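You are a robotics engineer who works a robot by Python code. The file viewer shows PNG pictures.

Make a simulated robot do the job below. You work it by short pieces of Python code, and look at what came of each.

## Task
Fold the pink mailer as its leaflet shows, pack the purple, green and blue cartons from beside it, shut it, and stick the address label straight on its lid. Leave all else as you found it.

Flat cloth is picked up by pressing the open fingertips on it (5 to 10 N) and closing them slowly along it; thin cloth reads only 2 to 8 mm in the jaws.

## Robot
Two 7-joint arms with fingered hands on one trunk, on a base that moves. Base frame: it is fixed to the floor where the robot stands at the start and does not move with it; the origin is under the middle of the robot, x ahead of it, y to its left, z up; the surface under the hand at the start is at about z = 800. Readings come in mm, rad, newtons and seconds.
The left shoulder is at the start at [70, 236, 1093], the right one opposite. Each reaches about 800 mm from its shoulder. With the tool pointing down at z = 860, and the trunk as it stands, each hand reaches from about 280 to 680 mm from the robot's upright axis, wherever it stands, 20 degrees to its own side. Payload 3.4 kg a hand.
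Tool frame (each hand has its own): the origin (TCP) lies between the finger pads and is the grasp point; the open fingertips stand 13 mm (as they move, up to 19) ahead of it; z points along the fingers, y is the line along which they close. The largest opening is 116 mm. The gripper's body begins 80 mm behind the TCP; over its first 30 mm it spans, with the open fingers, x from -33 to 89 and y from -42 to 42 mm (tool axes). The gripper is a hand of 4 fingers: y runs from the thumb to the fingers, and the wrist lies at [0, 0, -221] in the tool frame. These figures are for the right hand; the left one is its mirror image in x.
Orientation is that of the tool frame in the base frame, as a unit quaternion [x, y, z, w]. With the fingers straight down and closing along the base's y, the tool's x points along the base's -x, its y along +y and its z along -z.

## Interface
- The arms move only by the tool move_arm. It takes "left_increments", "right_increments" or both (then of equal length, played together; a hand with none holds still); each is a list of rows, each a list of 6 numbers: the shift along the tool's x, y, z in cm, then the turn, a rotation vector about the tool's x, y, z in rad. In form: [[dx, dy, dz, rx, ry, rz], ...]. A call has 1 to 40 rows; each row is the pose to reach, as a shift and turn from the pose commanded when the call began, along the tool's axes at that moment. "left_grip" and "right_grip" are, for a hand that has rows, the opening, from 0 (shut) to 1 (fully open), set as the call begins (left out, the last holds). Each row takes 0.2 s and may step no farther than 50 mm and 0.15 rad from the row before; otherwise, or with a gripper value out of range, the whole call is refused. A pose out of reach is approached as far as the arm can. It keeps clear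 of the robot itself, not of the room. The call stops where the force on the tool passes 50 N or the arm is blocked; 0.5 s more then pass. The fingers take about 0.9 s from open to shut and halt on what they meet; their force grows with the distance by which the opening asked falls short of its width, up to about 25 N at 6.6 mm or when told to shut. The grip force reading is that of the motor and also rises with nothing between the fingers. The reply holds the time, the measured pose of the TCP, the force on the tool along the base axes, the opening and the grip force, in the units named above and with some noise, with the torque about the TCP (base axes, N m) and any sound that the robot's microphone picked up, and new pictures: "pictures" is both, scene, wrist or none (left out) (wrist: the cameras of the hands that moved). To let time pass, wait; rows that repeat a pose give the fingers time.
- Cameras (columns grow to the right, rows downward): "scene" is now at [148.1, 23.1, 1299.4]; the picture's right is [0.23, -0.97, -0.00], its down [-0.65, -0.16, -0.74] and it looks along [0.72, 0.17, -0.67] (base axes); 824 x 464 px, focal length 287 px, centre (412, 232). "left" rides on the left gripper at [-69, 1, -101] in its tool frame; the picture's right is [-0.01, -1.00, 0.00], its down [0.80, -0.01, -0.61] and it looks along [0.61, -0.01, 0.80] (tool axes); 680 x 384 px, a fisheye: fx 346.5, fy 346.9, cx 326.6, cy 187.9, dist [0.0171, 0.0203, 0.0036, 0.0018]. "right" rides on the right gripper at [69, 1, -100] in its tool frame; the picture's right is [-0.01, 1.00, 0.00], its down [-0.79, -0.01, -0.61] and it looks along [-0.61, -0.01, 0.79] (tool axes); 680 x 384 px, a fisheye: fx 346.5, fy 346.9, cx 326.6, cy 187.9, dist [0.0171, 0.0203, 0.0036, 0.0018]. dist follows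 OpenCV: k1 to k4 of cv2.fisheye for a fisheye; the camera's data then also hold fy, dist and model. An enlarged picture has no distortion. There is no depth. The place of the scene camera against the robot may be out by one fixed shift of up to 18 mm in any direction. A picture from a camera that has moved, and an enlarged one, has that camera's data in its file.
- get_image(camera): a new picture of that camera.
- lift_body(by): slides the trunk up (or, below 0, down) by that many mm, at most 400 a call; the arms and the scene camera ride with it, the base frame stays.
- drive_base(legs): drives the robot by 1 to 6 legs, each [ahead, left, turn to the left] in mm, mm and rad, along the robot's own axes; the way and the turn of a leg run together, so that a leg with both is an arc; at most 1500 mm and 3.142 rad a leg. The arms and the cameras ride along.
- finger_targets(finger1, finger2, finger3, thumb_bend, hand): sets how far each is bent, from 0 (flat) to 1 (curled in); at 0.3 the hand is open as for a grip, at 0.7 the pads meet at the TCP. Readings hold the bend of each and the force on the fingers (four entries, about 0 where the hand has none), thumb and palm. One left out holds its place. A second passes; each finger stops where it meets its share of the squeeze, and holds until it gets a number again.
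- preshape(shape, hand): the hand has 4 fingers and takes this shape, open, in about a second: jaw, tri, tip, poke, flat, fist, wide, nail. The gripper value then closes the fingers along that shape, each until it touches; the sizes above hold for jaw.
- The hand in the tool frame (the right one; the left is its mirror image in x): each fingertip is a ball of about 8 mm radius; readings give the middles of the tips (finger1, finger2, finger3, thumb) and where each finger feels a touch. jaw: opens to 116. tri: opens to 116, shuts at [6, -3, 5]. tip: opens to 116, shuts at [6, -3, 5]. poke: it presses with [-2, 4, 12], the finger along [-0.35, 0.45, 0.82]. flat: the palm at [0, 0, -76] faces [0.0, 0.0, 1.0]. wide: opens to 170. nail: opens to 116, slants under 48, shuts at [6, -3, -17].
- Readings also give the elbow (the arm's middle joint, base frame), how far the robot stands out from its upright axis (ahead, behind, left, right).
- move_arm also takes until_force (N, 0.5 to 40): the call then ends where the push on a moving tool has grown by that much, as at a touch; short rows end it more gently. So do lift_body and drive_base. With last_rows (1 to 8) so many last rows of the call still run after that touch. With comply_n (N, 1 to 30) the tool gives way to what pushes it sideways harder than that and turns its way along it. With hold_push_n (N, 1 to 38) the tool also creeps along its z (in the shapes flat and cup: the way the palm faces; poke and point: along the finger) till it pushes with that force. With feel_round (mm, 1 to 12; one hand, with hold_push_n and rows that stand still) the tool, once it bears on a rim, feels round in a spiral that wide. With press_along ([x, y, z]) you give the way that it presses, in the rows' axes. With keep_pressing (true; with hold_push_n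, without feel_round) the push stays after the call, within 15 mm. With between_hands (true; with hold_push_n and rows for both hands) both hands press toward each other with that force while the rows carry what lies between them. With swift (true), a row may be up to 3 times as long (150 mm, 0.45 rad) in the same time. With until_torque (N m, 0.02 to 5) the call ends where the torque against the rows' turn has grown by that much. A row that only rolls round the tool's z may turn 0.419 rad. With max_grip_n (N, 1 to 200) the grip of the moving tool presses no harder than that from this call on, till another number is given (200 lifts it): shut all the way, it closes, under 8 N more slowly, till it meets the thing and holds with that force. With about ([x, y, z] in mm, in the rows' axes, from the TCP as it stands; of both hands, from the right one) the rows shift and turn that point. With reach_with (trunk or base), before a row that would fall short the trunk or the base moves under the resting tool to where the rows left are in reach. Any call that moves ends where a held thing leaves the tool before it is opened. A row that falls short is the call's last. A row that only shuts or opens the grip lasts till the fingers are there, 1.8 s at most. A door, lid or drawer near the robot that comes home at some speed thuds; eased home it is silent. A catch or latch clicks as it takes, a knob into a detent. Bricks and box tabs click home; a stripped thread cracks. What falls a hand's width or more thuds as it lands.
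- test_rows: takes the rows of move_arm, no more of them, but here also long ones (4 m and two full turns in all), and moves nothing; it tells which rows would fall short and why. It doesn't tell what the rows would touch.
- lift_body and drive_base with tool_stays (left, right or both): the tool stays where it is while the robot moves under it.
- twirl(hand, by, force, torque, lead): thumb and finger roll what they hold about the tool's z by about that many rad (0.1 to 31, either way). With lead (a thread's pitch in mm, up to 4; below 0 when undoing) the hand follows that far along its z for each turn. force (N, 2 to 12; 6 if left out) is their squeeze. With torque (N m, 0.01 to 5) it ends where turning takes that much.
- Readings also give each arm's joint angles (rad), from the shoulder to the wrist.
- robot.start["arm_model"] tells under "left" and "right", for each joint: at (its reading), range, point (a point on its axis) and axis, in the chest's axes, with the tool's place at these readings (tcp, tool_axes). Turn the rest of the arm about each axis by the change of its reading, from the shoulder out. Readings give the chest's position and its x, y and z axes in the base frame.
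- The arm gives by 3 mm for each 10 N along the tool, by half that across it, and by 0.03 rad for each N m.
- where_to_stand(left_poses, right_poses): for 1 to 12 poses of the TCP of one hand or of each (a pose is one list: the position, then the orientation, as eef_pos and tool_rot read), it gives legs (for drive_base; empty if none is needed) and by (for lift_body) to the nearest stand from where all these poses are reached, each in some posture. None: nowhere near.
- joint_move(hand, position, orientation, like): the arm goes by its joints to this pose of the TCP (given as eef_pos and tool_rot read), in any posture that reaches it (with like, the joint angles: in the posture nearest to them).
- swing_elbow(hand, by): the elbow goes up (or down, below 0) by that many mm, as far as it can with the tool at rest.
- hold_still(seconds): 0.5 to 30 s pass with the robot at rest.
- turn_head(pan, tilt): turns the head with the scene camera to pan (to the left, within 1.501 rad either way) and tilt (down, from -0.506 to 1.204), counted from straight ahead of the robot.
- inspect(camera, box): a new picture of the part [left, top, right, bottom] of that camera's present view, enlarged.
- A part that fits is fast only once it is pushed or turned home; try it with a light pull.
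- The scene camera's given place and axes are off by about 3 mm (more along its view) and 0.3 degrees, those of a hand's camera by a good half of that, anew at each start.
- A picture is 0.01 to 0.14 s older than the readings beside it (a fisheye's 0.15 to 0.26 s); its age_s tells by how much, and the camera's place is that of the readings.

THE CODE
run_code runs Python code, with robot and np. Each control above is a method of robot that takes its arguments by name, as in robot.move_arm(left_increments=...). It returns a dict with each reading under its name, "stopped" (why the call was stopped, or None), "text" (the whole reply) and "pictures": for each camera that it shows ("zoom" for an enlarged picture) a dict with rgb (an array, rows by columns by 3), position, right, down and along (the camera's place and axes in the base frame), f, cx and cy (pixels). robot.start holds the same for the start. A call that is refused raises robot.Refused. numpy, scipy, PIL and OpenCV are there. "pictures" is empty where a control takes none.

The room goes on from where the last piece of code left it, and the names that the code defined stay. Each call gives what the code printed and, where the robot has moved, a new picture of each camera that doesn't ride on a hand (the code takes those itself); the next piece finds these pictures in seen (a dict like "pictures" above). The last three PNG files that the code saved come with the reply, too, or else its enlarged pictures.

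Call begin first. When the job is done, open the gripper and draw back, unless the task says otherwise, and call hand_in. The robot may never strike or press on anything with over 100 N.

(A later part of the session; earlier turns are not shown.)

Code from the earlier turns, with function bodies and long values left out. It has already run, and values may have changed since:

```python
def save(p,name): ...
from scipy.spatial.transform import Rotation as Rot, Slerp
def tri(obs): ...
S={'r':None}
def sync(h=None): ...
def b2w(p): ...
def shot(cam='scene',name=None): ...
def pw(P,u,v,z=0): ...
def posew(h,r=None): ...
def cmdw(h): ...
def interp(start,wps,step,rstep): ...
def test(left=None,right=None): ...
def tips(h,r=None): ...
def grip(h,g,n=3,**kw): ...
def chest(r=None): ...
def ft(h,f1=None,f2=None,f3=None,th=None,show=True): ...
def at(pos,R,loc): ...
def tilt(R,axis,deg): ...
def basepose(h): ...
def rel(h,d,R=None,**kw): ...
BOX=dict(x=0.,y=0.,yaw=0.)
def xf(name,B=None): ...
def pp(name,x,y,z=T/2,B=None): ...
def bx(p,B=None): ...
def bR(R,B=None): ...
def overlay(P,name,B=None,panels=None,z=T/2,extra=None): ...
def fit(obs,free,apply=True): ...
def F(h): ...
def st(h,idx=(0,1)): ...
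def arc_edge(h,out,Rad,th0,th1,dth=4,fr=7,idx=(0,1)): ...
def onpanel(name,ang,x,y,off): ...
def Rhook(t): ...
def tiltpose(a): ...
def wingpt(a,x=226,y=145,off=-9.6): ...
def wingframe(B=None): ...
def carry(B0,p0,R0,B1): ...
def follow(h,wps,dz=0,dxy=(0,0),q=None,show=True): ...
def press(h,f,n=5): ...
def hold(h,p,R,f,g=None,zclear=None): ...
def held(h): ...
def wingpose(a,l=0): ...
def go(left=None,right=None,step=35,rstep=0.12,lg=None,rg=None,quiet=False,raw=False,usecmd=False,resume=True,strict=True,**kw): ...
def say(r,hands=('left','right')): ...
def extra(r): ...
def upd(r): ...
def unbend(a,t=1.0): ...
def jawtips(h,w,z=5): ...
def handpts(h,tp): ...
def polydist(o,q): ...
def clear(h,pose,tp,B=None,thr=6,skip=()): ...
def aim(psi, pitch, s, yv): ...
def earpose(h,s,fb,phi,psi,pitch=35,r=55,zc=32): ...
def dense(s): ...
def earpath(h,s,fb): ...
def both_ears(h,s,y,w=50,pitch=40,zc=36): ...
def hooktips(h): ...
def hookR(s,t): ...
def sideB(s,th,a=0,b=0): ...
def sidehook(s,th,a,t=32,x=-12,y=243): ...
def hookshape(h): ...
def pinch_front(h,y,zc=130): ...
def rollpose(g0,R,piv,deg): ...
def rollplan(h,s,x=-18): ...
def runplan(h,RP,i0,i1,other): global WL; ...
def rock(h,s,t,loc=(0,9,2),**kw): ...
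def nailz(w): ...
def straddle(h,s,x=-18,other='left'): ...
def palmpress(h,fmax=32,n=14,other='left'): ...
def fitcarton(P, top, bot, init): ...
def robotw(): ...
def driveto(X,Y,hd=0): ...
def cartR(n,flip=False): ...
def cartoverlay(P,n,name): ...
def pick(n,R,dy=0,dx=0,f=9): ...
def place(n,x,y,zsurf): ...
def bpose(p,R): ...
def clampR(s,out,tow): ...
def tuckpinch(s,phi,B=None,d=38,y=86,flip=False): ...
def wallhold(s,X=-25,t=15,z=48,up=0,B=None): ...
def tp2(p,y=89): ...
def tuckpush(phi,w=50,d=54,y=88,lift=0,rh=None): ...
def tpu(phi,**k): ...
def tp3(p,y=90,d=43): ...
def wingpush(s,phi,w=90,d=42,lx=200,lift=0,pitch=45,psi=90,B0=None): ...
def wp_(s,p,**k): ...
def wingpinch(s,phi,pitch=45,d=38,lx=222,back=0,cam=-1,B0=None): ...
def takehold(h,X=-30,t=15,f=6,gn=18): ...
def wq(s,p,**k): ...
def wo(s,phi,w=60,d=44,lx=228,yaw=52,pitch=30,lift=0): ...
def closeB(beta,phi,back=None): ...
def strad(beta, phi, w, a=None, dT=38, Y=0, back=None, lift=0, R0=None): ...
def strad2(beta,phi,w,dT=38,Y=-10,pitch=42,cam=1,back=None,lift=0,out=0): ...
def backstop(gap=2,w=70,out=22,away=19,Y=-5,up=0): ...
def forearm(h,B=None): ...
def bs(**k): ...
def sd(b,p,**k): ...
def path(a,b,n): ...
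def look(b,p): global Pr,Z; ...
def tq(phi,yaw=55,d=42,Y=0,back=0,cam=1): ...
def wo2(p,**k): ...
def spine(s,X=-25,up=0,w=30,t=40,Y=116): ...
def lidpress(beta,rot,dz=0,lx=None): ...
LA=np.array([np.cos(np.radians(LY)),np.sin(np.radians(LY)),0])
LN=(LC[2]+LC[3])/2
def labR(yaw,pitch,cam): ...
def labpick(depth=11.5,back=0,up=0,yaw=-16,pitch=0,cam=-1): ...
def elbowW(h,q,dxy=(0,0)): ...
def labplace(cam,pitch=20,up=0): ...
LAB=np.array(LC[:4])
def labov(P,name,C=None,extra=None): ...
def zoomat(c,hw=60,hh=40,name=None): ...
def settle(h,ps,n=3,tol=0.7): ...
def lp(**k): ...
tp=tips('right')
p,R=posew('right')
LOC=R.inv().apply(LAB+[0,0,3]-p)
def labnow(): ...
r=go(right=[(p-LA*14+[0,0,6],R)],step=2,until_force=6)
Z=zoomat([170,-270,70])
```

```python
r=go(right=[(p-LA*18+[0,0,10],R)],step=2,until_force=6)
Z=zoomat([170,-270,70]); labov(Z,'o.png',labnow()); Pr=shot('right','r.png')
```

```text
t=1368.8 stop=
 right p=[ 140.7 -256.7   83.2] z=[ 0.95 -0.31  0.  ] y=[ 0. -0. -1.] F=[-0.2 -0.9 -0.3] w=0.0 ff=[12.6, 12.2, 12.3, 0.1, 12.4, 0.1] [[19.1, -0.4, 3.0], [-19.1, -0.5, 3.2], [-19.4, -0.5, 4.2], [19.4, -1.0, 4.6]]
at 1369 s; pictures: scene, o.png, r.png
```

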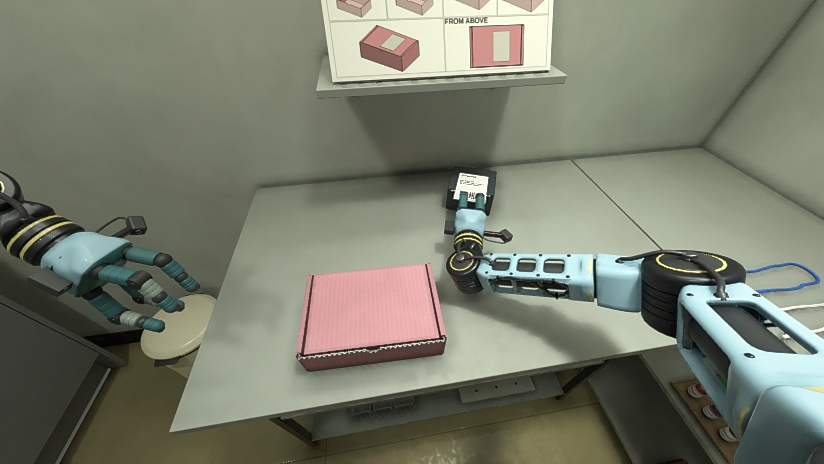

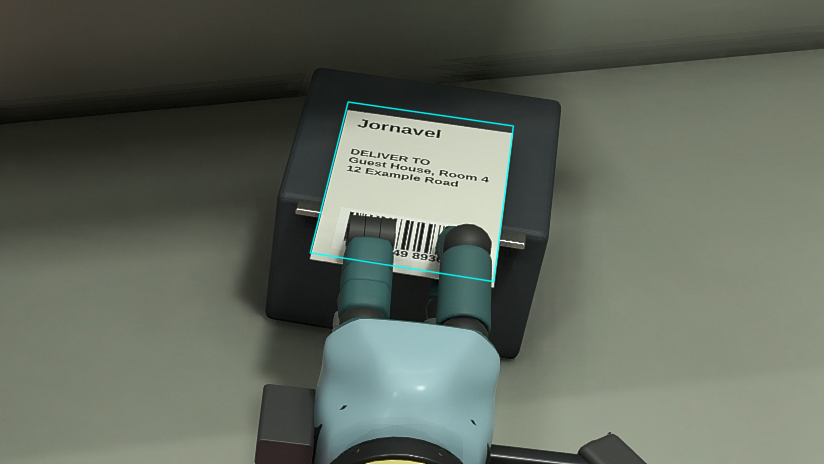

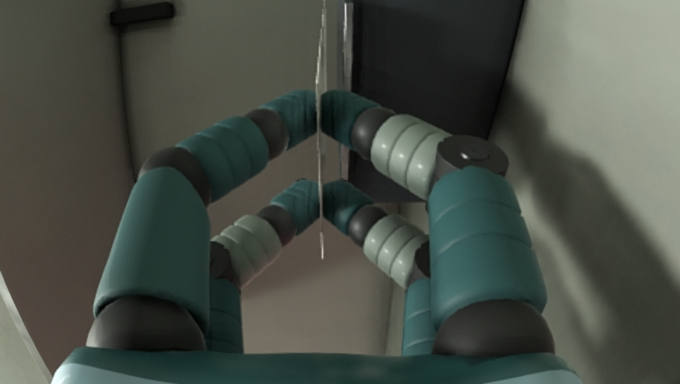

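```python
ww=[(p-LA*25+[0,0,50],R),(p-LA*40+[0,0,105],R)]
t=test(right=interp(posew('right'),ww,25,0.1)); go(right=ww,step=20)
Z=zoomat(labnow().mean(0)); labov(Z,'o.png',labnow()); Pr=shot('right','r.png'); LZ1=Z; LP1=posew('right')
save(Z,'z0.png')
```

```text
every row is in reach
right fingertips at the last pose, as now bent (base frame): [[800.0, -64.0, 974.0], [800.0, -26.0, 974.0], [801.0, -26.0, 985.0], [801.0, -64.0, 985.0]]
t=1370.5 stop=
 right p=[ 119.7 -250.2  179.9] z=[ 0.95 -0.31  0.  ] y=[ 0.   -0.01 -1.  ] F=[ 1.1 -1.  -0.2] w=0.0 ff=[12.6, 12.3, 12.5, 0.0, 12.6, 0.0] [[18.7, 0.8, 4.4], [-19.0, 0.1, 3.2], [-18.9, -0.9, 3.6], [19.1, -0.5, 4.2]]
at 1371 s; pictures: scene, o.png, r.png, z0.png
```

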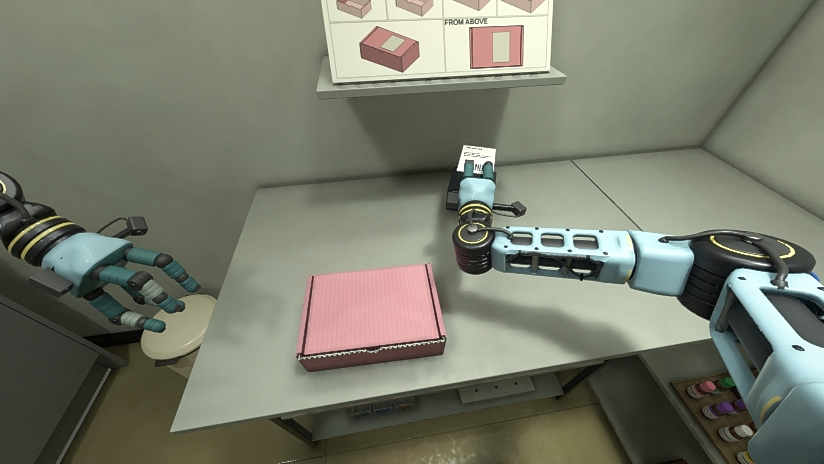

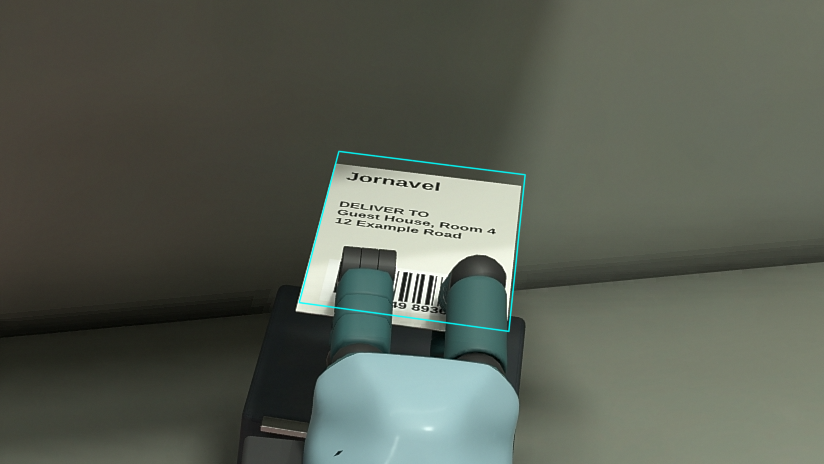

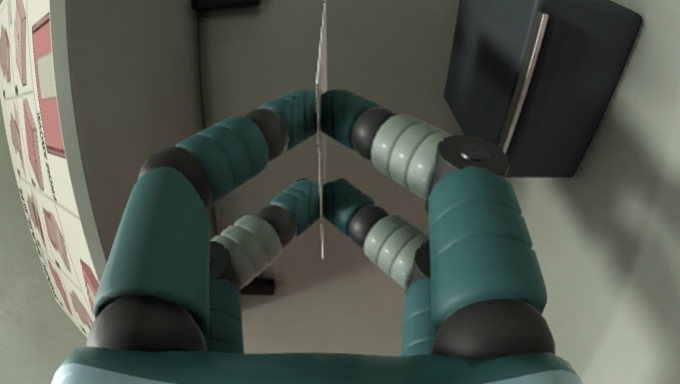

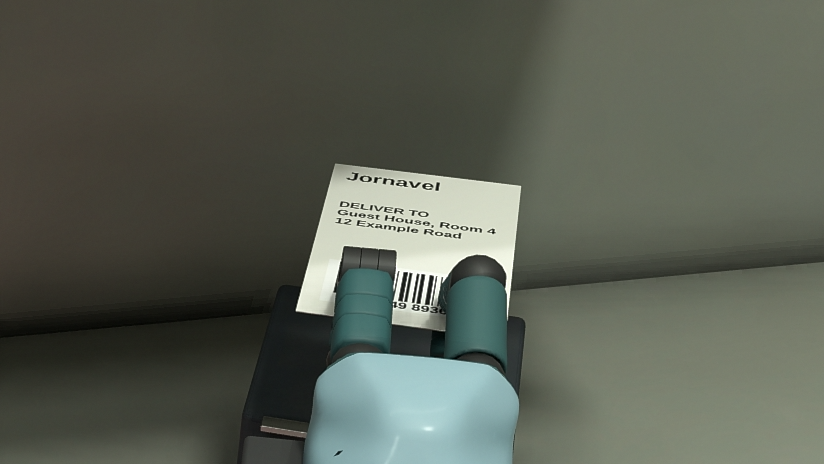

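```python
driveto(-645,-10,0); sync('left'); sync('right')
r=upd(robot.turn_head(pan=0,tilt=0.8))
ZB=zoomat(bx([0,0,60]),hw=85,hh=60,name='z0.png'); overlay(ZB,'o.png',panels=['lid','front','spineL','spineR','sideL','sideR'],z=0)
ex=LOC[1]-LOC[0]+LOC[2]-LOC[3]; ex/=np.linalg.norm(ex); ez=LOC[0]+LOC[1]-LOC[2]-LOC[3]; ez/=np.linalg.norm(ez)
def labpose(th,up=0,dx=0,dy=0,dyaw=0):
    # label's far edge centre on the lid, label tilted by th (near end up)
    Rl=Rot.from_matrix(np.stack([ez,-ex,np.cross(ez,-ex)],1))   # label axes in the tool frame: along, left, up
    Rw=bR(Rot.from_euler('z',dyaw,degrees=True)*Rot.from_euler('y',th,degrees=True))
    return at(bx([56+dx,-20+dy,75.5+up]),Rw*Rl.inv(),(LOC[0]+LOC[1])/2)
BOX.update(closeB(-0.8,90))
for th in (14,17,20,24):
    ps=labpose(th); print(th,ps[0].round(),(ps[0]+ps[1].apply([0,0,-221])).round(),clear('right',ps,jawtips('right',-3),thr=12),'| open',clear('right',ps,jawtips('right',14),thr=12))
ww=[(np.array([-60,-130,190]),labpose(10)[1]),labpose(20,up=45),labpose(20)]
t=test(right=interp(posew('right'),ww,30,0.12)); print(S['r']['right_joint angles'])
```

```text
robot (array([-647.9,   -8.2]), np.float64(0.028647889756541187)) None
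14 [-152.  -26.  101.] [-366.  -41.  155.] front/knuckle0:-8 front/dist0:-7 front/knuckle1:-4 lid/dist0:-3 lid/dist1:-2 lid/knuckle0:-1 tuck/dist0:-3 tuck/dist1:-2 tuck/knuckle0:-1 | open front/dist0:-8 front/dist1:-5 front/knuckle0:-5 lid/dist0:-8 lid/dist1:-7 lid/knuckle0:3 tuck/dist0:-7 tuck/dist1:-7 tuck/knuckle0:2
17 [-151.  -26.  107.] [-362.  -41.  171.] front/knuckle0:-4 front/knuckle1:-1 front/dist0:-0 lid/knuckle0:2 lid/dist0:3 lid/dist1:5 tuck/knuckle0:2 tuck/dist0:3 tuck/dist1:5 | open front/dist0:-6 front/knuckle0:-5 front/dist1:-2 lid/dist0:-2 lid/dist1:0 lid/knuckle0:3 tuck/dist0:-2 tuck/dist1:0 tuck/knuckle0:3
20 [-149.  -26.  112.] [-356.  -41.  187.] front/knuckle0:2 front/knuckle1:5 front/dist0:7 lid/knuckle0:7 lid/dist0:9 lid/knuckle1:10 tuck/knuckle0:7 tuck/dist0:9 tuck/knuckle1:10 | open front/knuckle0:-1 front/dist0:1 front/knuckle1:3 lid/dist0:5 lid/knuckle0:6 lid/dist1:7 tuck/dist0:5 tuck/knuckle0:6 tuck/dist1:7
24 [-146.  -26.  119.] [-348.  -41.  208.] front/knuckle0:12 | open front/knuckle0:8 front/knuckle1:11 front/dist0:11
every row is in reach
right fingertips at the last pose, as now bent (base frame): [[481.0, 67.0, 906.0], [467.0, 102.0, 908.0], [472.0, 103.0, 918.0], [486.0, 68.0, 916.0]]
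[1.234, 0.777, -1.637, 1.857, -0.356, -1.443, -1.349]
at 1373 s; pictures: scene, z0.png, o.png
```

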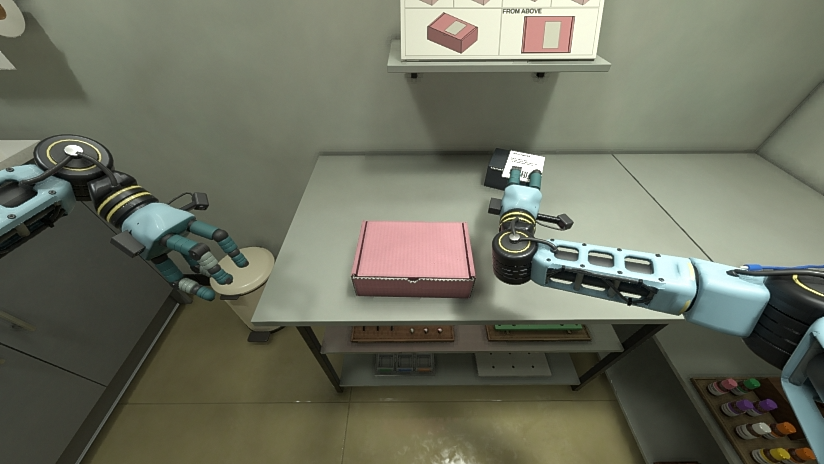

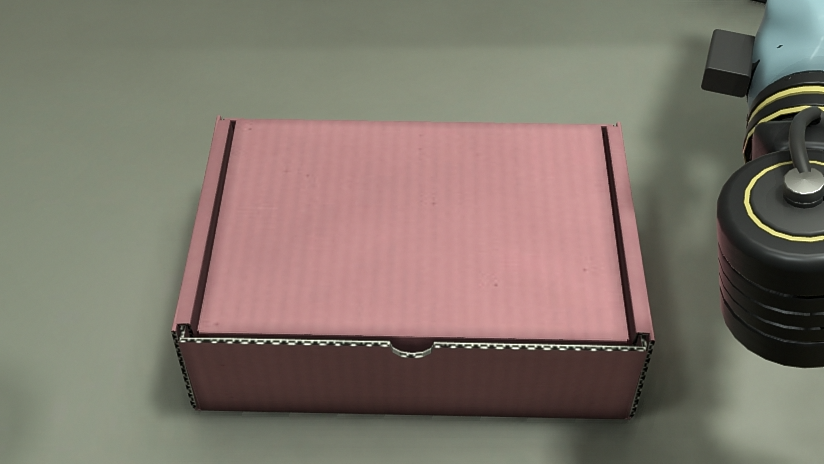

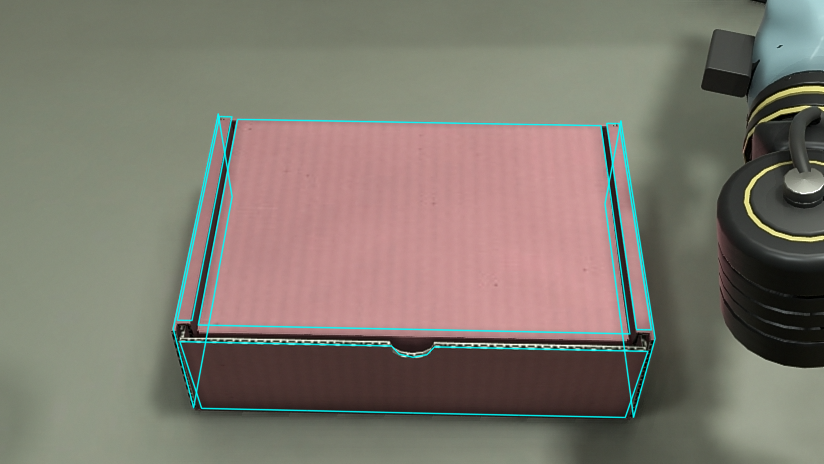

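```python
driveto(-600,-8,0); sync('left'); sync('right')
ww=[(np.array([-40,-130,190]),labpose(10)[1]),labpose(23,up=50),labpose(23,up=25)]
t=test(right=interp(posew('right'),ww+[labpose(23)],30,0.12))
go(right=ww,step=25,rstep=0.1)
print(S['r']['right_joint angles'],forearm('right'))
Z=zoomat(bx([0,-10,80]),hw=85,hh=60,name='z0.png'); labov(Z,'o.png',labnow()); Pr=shot('right'); overlay(Pr,'r.png',panels=['lid','front'],z=0)
```

```text
robot (array([-600.5,   -5.2]), np.float64(0.14323944878270595)) None
every row is in reach
right fingertips at the last pose, as now bent (base frame): [[481.0, 66.0, 912.0], [467.0, 102.0, 913.0], [472.0, 103.0, 923.0], [486.0, 68.0, 922.0]]
t=1377.9 stop=
 right p=[-149.2  -26.3  145. ] z=[ 0.92  0.07 -0.38] y=[-0.38  0.01 -0.92] F=[ 0.1 -0.9 -0.1] w=0.0 ff=[12.5, 12.4, 12.6, 0.0, 12.4, 0.0] [[19.7, 0.1, 3.6], [-19.1, 0.0, 2.4], [-18.7, -0.9, 2.8], [18.8, -0.5, 4.0]]
[1.189, 0.461, -1.66, 2.325, -0.037, -1.799, -1.489] (array([-292., -340.,  229.]), array([-353.,  -41.,  230.]), {'lid': 219, 'tuck': 220, 'wingL': 280, 'wingR': 223})
at 1378 s; pictures: scene, z0.png, o.png, r.png
```

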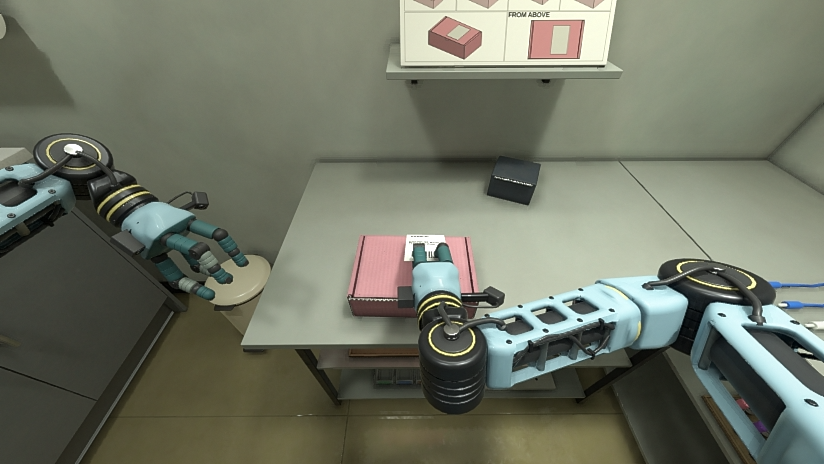

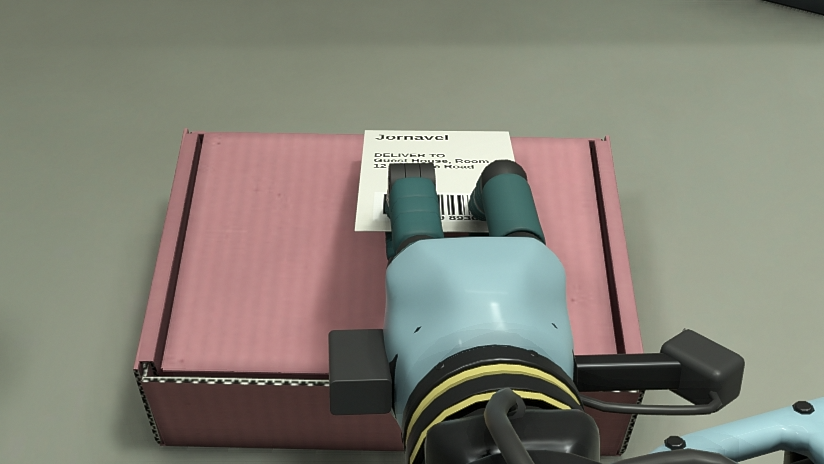

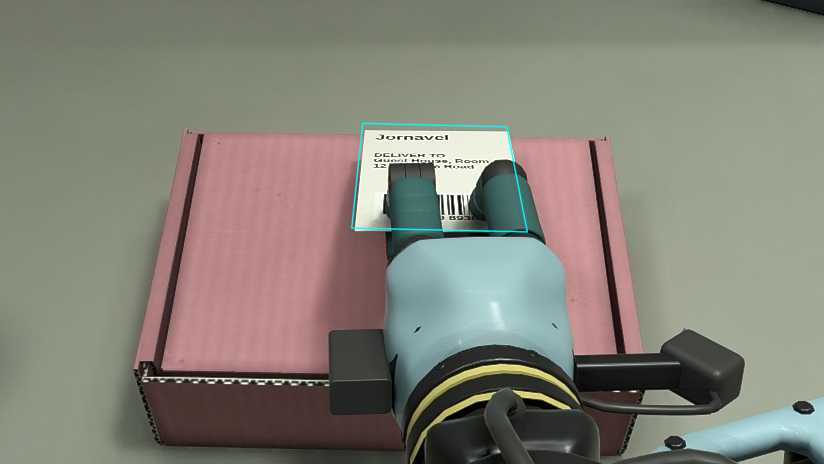

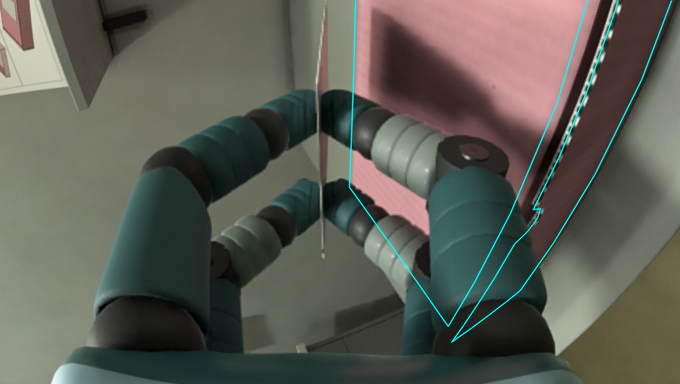

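```python
WL=44
def pinR(roll=20,pitch=35,psi=90): return tilt(aim(psi,pitch,1,'+x'),bR(Rot.identity()).apply([0,1,0]),roll)
def pin(X=53,Y=-20,up=0,roll=20,pitch=35,psi=90): return at(bx([X,Y,75.5+8+up]),pinR(roll,pitch,psi),[19,-(WL/2+8),5])
ps=pin(); print(ps[0].round(),(ps[0]+ps[1].apply([0,0,-221])).round(),(ps[0]+ps[1].apply(jawtips('left',WL))).round(),clear('left',ps,jawtips('left',WL),thr=10))
for roll,psi in ((20,90),(12,90),(15,80)):
    ww=[pin(Y=140,up=80,roll=roll,psi=psi),pin(Y=30,up=70,roll=roll,psi=psi),pin(up=20,roll=roll,psi=psi),pin(roll=roll,psi=psi)]
    print(roll,psi,clear('left',ww[-1],jawtips('left',WL),thr=10)); t=test(left=interp(posew('left'),ww,40,0.14))
print(S['r']['left_joint angles'],posew('left')[0])
```

```text
[-18. -34.  91.] [ 29. 147. 210.] [[ 14. -49.  92.]
 [  4. -27.  63.]
 [-53. -26.  84.]
 [-43. -48. 113.]] lid/tip2:-0 lid/dist2:4
20 90 lid/tip2:-0 lid/dist2:4
every row is in reach
left fingertips at the last pose, as now bent (base frame): [[633.0, 112.0, 894.0], [618.0, 131.0, 864.0], [564.0, 114.0, 884.0], [580.0, 97.0, 914.0]]
12 90 lid/tip2:-0 lid/dist2:4
every row is in reach
left fingertips at the last pose, as now bent (base frame): [[631.0, 112.0, 903.0], [620.0, 131.0, 872.0], [564.0, 114.0, 884.0], [576.0, 95.0, 915.0]]
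15 80 lid/tip2:-0 lid/dist2:4
every row is in reach
left fingertips at the last pose, as now bent (base frame): [[632.0, 123.0, 899.0], [615.0, 141.0, 870.0], [564.0, 114.0, 884.0], [581.0, 97.0, 914.0]]
[1.241, 1.328, -1.203, 1.607, -0.808, 1.723, -1.363] [-205.7  285.9  169.5]
at 1378 s; pictures: scene
```

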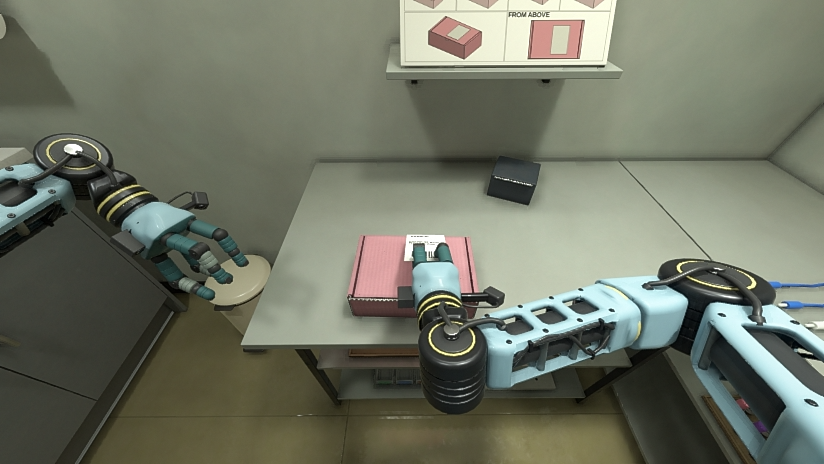

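```python
go(left=[pin(Y=140,up=80),pin(Y=60,up=75,X=45)],lg=WL/116,quiet=True)
Pl=shot('left','l0.png'); labov(Pl,'l.png',labnow())
Z=zoomat(bx([0,-10,80]),hw=75,hh=50,name='z0.png')
```

```text
at 1381 s; pictures: scene, l0.png, l.png, z0.png
```

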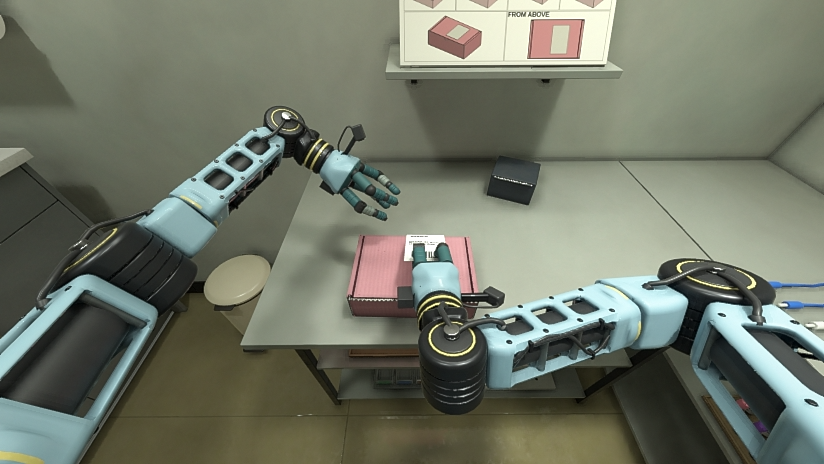

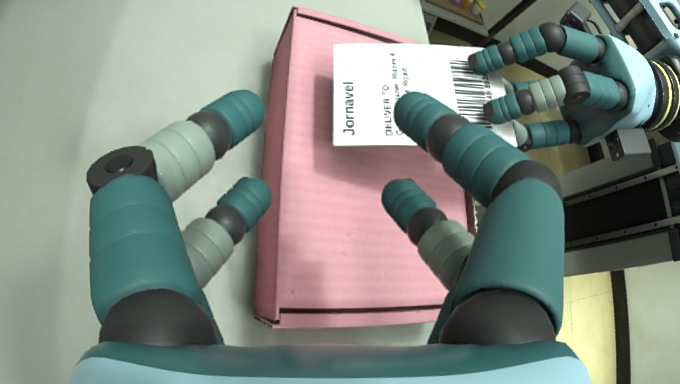

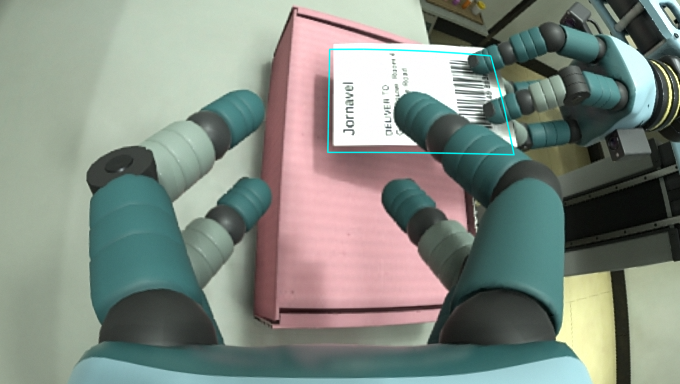

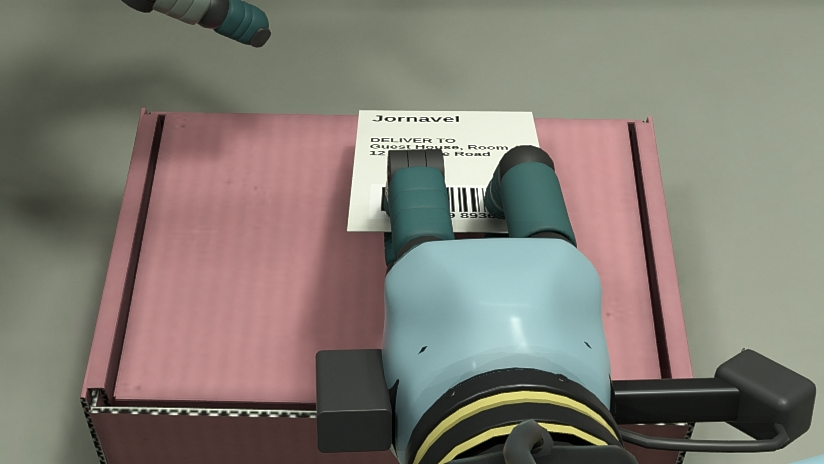

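```python
def T2(a,b):
    o=tri([(Z,*a),(Pl,*b)]); o=o[0] if isinstance(o,tuple) else o; return b2w(np.array(o))
fl=T2((360,110),(333,146)); fr=T2((532,112),(333,44)); kl=T2((165,114),(279,307)); kr=T2((628,122),(297,15)); nl=T2((347,231),(518,147))
print(np.array([fl,fr,nl,kl,kr]).round(1)); print(labnow().round(1))
ang=lambda a,b: np.degrees(np.arctan2(-(a-b)[0],(a-b)[1]))
print('label edge yaw',ang(fl,fr),np.linalg.norm(fl-fr),'lid edge yaw',ang(kl,kr),np.linalg.norm(kl-kr),'side yaw',np.degrees(np.arctan2((fl-nl)[1],(fl-nl)[0])),np.linalg.norm(fl-nl))
# lid from the scene picture alone
for uv in ((165,114),(628,122),(116,399)): print(pw(Z,*uv,75.5).round(1), pw(Z,*uv,71.5).round(1))
print('far edge centre rel. to lid back edge centre',(bR(Rot.identity()).inv().apply((fl+fr)/2-(kl+kr)/2)).round(1))
```

```text
[[ -54.7    8.3  104. ]
 [ -55.8  -66.9  105.1]
 [-159.    10.6  150.8]
 [ -31.4   99.3   75.5]
 [ -36.6 -114.5   78.5]]
[[ -50.7   11.1  104.3]
 [ -52.8  -64.7  104.3]
 [-157.3  -62.5  148.1]
 [-155.9   13.5  148.4]]
label edge yaw -0.8067129880352851 75.21310949287225 lid edge yaw -1.410001216354618 213.87859199536177 side yaw -1.2485242045783254 114.32141692176675
[-31.5 101.   75.5] [-27.7 102.   71.5]
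[ -35.8 -113.7   75.5] [ -32.  -114.6   71.5]
[-182.7  102.1   75.5] [-180.3  103.    71.5]
far edge centre rel. to lid back edge centre [-20.8 -22.2  27.5]
at 1381 s; pictures: none, as the robot has not moved
```

```python
def lq(up,th=23,**k): return labpose(th,up=up,**dict(dict(dx=3.0,dy=2.0,dyaw=-0.2),**k))
print((posew('right')[0]-labpose(23,up=25)[0]).round(1))
go(right=[lq(8)],step=6,quiet=True); print(settle('right',lq(4),n=2))
Pl=shot('left','l0.png'); Z=zoomat(bx([0,-10,80]),hw=75,hh=50,name='z0.png'); Pr=shot('right','r.png'); print(F('right'),labnow().round(1))
```

```text
[-2.2 -0.6  3.3]
[0.8 0.5 1.6]
[0.1 0.2 0.3] [[ -44.7   14.5   81.6]
 [ -46.8  -61.3   81.6]
 [-151.3  -59.1  125.4]
 [-149.9   16.9  125.7]]
at 1384 s; pictures: scene, l0.png, z0.png, r.png
```

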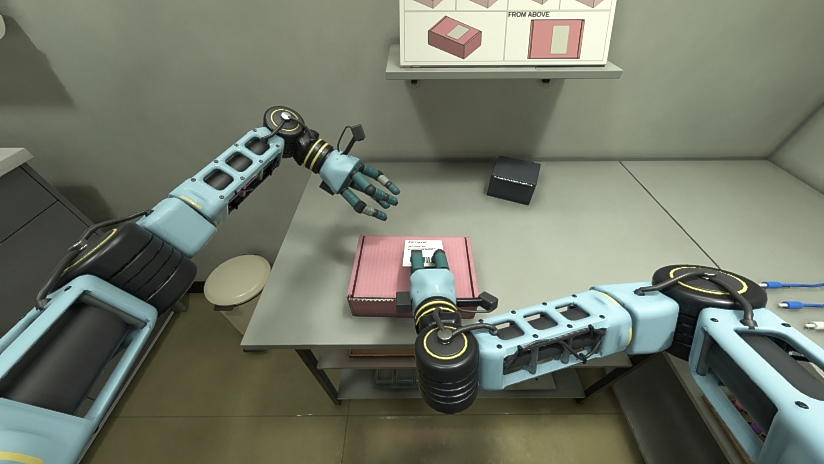

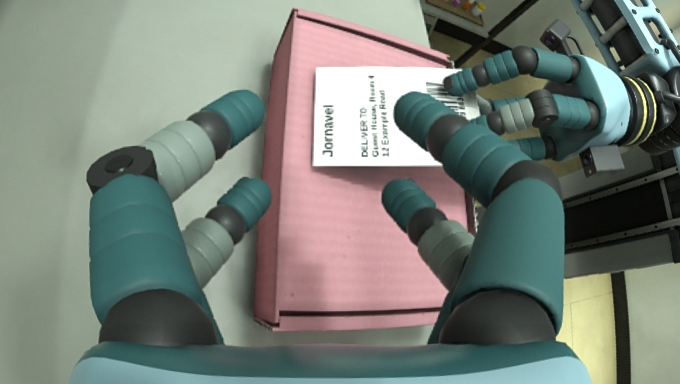

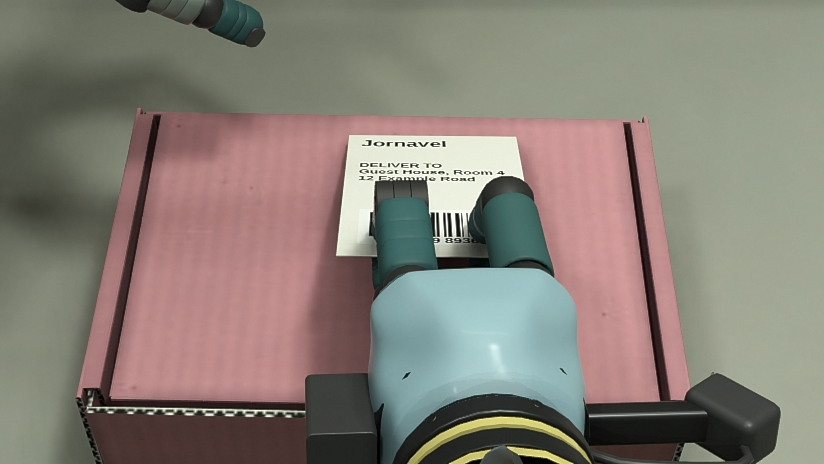

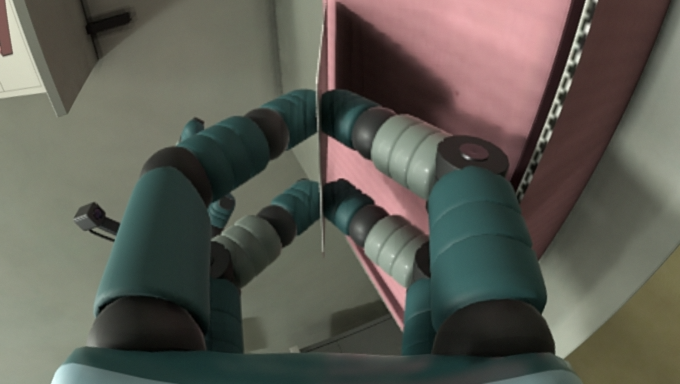

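```python
fl=T2((349,135),(313,166)); fr=T2((517,137),(315,67)); kl=T2((160,114),(279,311)); kr=T2((623,121),(297,17))
print(np.array([fl,fr,kl,kr]).round(1),ang(fl,fr),ang(kl,kr)); d=bR(Rot.identity()).inv().apply((fl+fr)/2-(kl+kr)/2); print(d.round(1))
```

```text
[[ -47.6   11.6   80. ]
 [ -48.6  -64.6   80.8]
 [ -28.7  100.4   72.7]
 [ -34.5 -114.8   77.1]] -0.7409495919713843 -1.5468589982643197
[-16.  -19.6   5.5]
at 1384 s; pictures: none, as the robot has not moved
```

```python
pc,Rc=cmdw('right'); fe=pc+Rc.apply((LOC[0]+LOC[1])/2)
R2=tilt(Rc,[0,0,1],-0.4); p1=at(fe+[-2,0,-1.5],R2,(LOC[0]+LOC[1])/2)
go(right=[p1,p1],raw=True,usecmd=True,quiet=True); print(labnow()[:2].round(1))
r=go(right=[(p1[0]+[0,0,-5],R2)],step=1.2,usecmd=True,until_force=2.5); print(labnow()[:2].round(1))
Pl=shot('left','l0.png'); Z=zoomat(bx([0,-10,80]),hw=75,hh=50,name='z0.png'); Pr=shot('right','r.png')
```

```text
[[-45.3  13.9  79.7]
 [-47.9 -61.9  79.6]]
t=1386.0 stop=
 right p=[-146.   -22.5  114.9] z=[ 0.92  0.06 -0.39] y=[-0.39  0.01 -0.92] F=[0.  0.1 0.2] w=0.0 ff=[12.5, 11.8, 12.2, 0.0, 12.4, 0.0] [[19.4, 0.1, 2.9], [-18.9, 0.5, 3.1], [-18.9, -1.1, 3.9], [18.6, -1.1, 4.6]]
[[-47.3  14.8  73.9]
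 [-49.9 -61.   73.8]]
at 1386 s; pictures: scene, l0.png, z0.png, r.png
```

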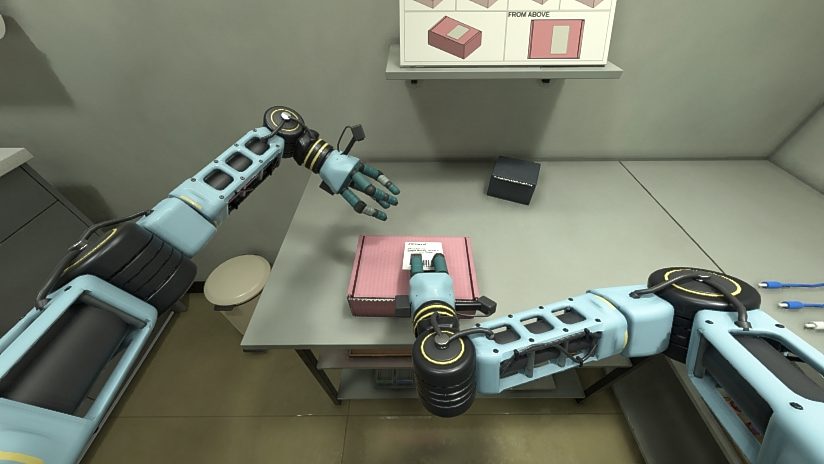

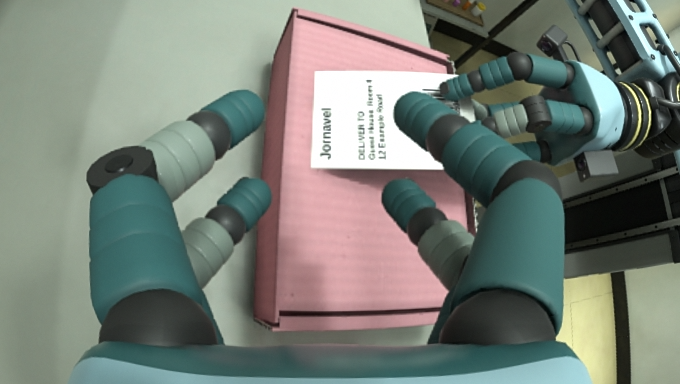

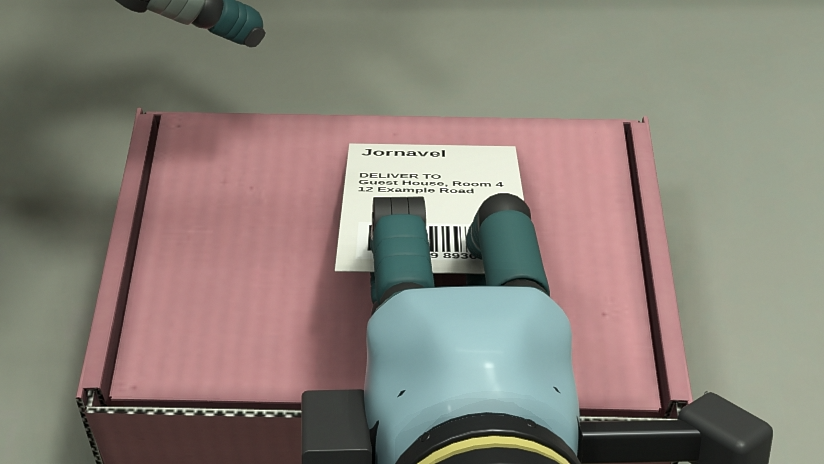

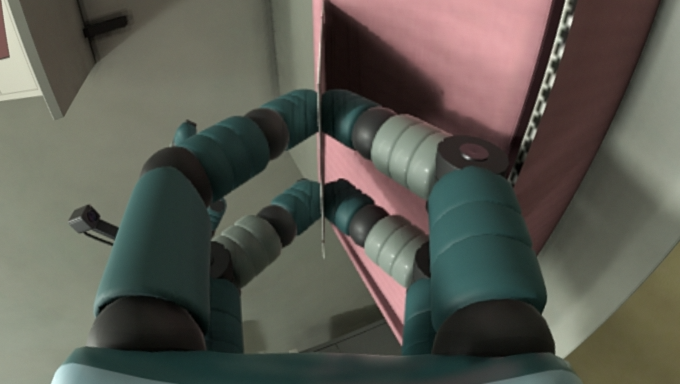

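```python
ww=[pin(X=53,Y=10,up=45),pin(X=53,up=14)]
t=test(left=interp(posew('left'),ww+[pin(X=53)],25,0.1))
go(left=ww,step=20,quiet=True); print(settle('left',pin(X=53,up=8),n=2),tips('left')[2])
Pl=shot('left','l0.png'); Z=zoomat(bx([20,-10,80]),hw=60,hh=40,name='z0.png')
print(pw(Z,412,232,75.5))
```

```text
every row is in reach
left fingertips at the last pose, as now bent (base frame): [[634.0, 112.0, 893.0], [618.0, 130.0, 864.0], [564.0, 113.0, 884.0], [580.0, 96.0, 914.0]]
[-0.2  1.3 -1.1] [-52.8 -25.4  90.3]
[-79.9 -13.6  75.5]
at 1390 s; pictures: scene, l0.png, z0.png
```

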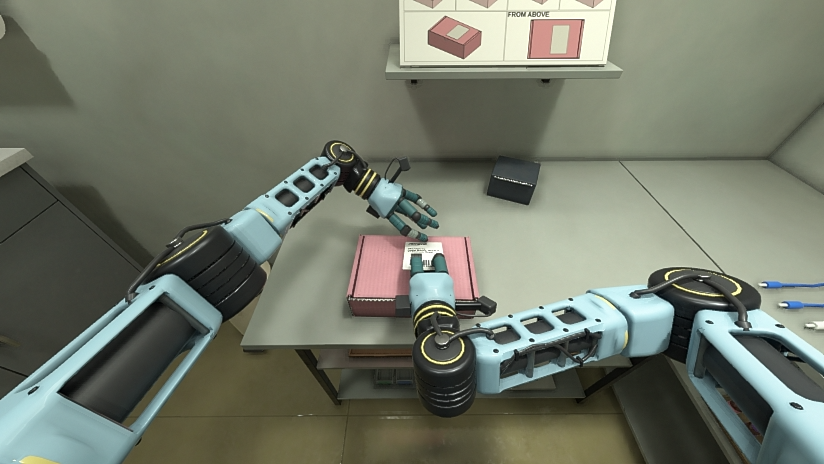

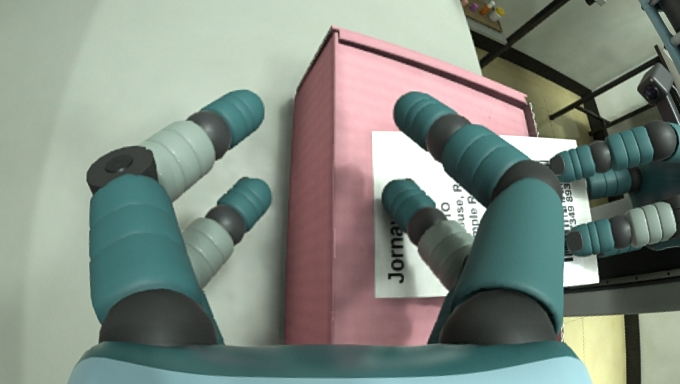

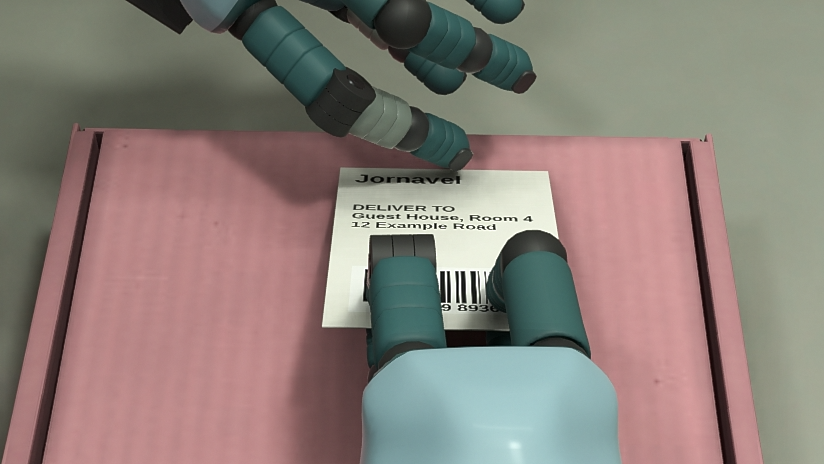

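```python
pc,Rc=cmdw('left')
r=go(left=[(pc+[0,0,-10],Rc)],step=1.0,usecmd=True,until_force=2.0); print(tips('left')[2])
sync('left'); dn_=[float(a) for a in cmdw('left')[1].inv().apply([0,0,-1.])]
r=upd(robot.move_arm(left_increments=[[0]*6]*4,hold_push_n=2.5,keep_pressing=True,press_along=dn_)); sync('left'); say(r,['left','right']); print(tips('left')[2],r.get('left_still pressing with'))
Pl=shot('left','l0.png'); Z=zoomat(bx([20,-10,80]),hw=60,hh=40,name='z0.png'); Pr=shot('right','r.png')
```

```text
t=1391.7 stop=stopped in row 8 (left hand): the force on the tool changed by as much as was asked; the c
 left p=[-19.1 -31.7  93.2] z=[-0.21 -0.82 -0.54] y=[ 0.94 -0.02 -0.34] F=[-0.7 -1.2  0.1] w=44.4 ff=[0.0, 0.1, 0.5, 0.0, 0.0, 0.0] [None, None, [23.1, -32.6, 13.3], None]
[-53.2 -24.8  86. ]
t=1392.6 stop=
 left p=[-18.8 -31.8  92.8] z=[-0.21 -0.82 -0.54] y=[ 0.94 -0.02 -0.34] F=[0.9 0.  2.4] w=44.5 ff=[0.1, 0.0, 2.8, 0.1, 0.0, 0.1] [None, None, [22.5, -33.0, 14.6], None]
 right p=[-146.   -23.   114.9] z=[ 0.92  0.06 -0.39] y=[-0.39  0.01 -0.92] F=[0.6 1.  0.1] w=0.0 ff=[12.9, 11.6, 12.1, 0.1, 12.3, 0.0] [[18.9, 0.4, 2.6], [-19.7, 0.2, 2.9], [-19.5, -0.8, 4.3], [18.7, -1.1, 3.8]]
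[-53.  -24.9  85.8] 2.5
at 1393 s; pictures: scene, l0.png, z0.png, r.png
```

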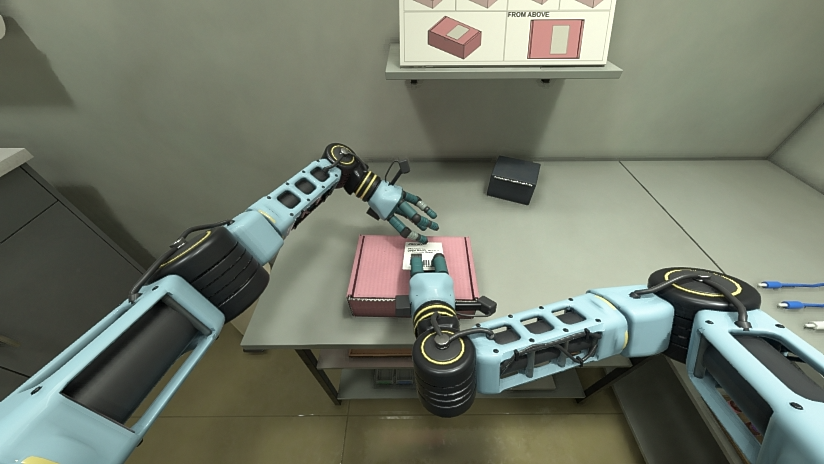

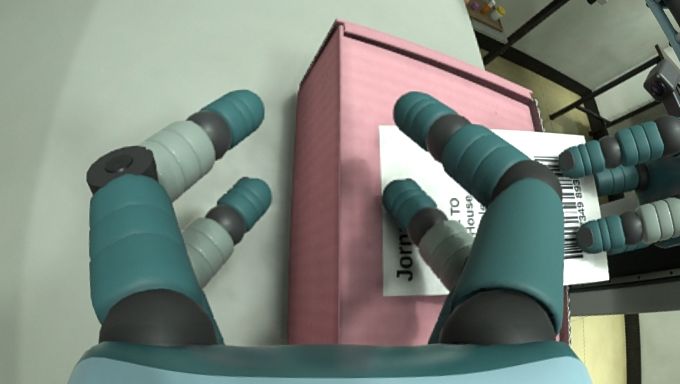

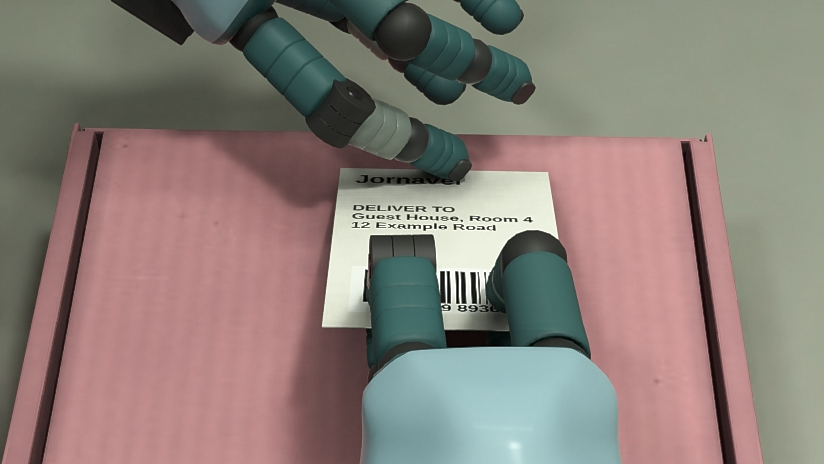

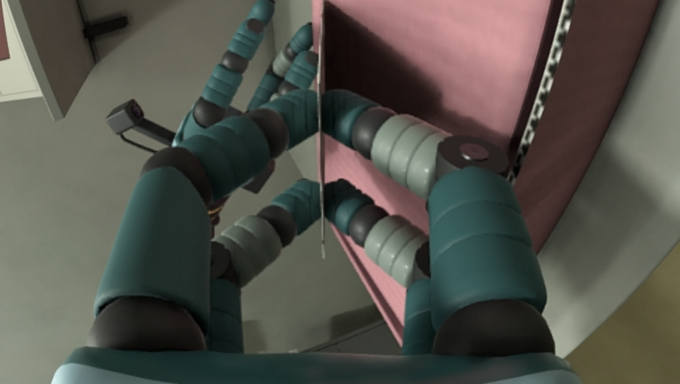

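```python
sync('right'); p,R=posew('right'); bk=-R.apply([0,0,1.]); 
ww=[(p+bk*14+[0,0,-1],R),(p+bk*34+[0,0,-3],R)]
print(clear('right',(p,R),jawtips('right',12),thr=10),'|',clear('right',ww[-1],jawtips('right',12),thr=10))
t=test(right=interp(posew('right'),ww,10,0.1)); assert 'every row' in t['text']
r=grip('right',12/116,n=4); say(r,['left','right'])
Z=zoomat(bx([0,-10,80]),hw=70,hh=45,name='z1.png')
r=go(right=ww,step=3); print(F('left'),tips('left')[2],S['r'].get('left_still pressing with'))
Pl=shot('left','l0.png'); Z=zoomat(bx([0,-10,80]),hw=70,hh=45,name='z0.png')
```

```text
front/knuckle0:3 front/dist0:7 front/knuckle1:7 lid/knuckle0:9 lid/dist0:10 tuck/knuckle0:9 tuck/dist0:10 | 
every row is in reach
right fingertips at the last pose, as now bent (base frame): [[454.0, 60.0, 919.0], [440.0, 95.0, 920.0], [445.0, 97.0, 930.0], [459.0, 61.0, 928.0]]
t=1395.1 stop=
 left p=[-18.5 -33.   92.8] z=[-0.21 -0.81 -0.54] y=[ 0.94 -0.02 -0.35] F=[1.  0.4 3.2] w=44.5 ff=[0.0, 0.0, 2.8, 0.1, 0.0, 0.0] [None, None, [23.2, -33.0, 14.1], None]
 right p=[-146.1  -22.2  115.3] z=[ 0.92  0.06 -0.39] y=[-0.39  0.01 -0.92] F=[-1.2  0.3  0.6] w=13.1 ff=[0.1, 0.2, 0.0, 0.0, 0.0, 0.0] 
t=1398.1 stop=
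 right p=[-177.9  -24.9  125.9] z=[ 0.92  0.06 -0.39] y=[-0.39  0.01 -0.92] F=[0.2 0.2 0.3] w=13.0 ff=[0.1, 0.1, 0.0, 0.1, 0.0, 0.1] 
[0.3 1.2 0.3] [-52.  -25.8  84.2] 2.5
at 1398 s; pictures: scene, z1.png, l0.png, z0.png
```

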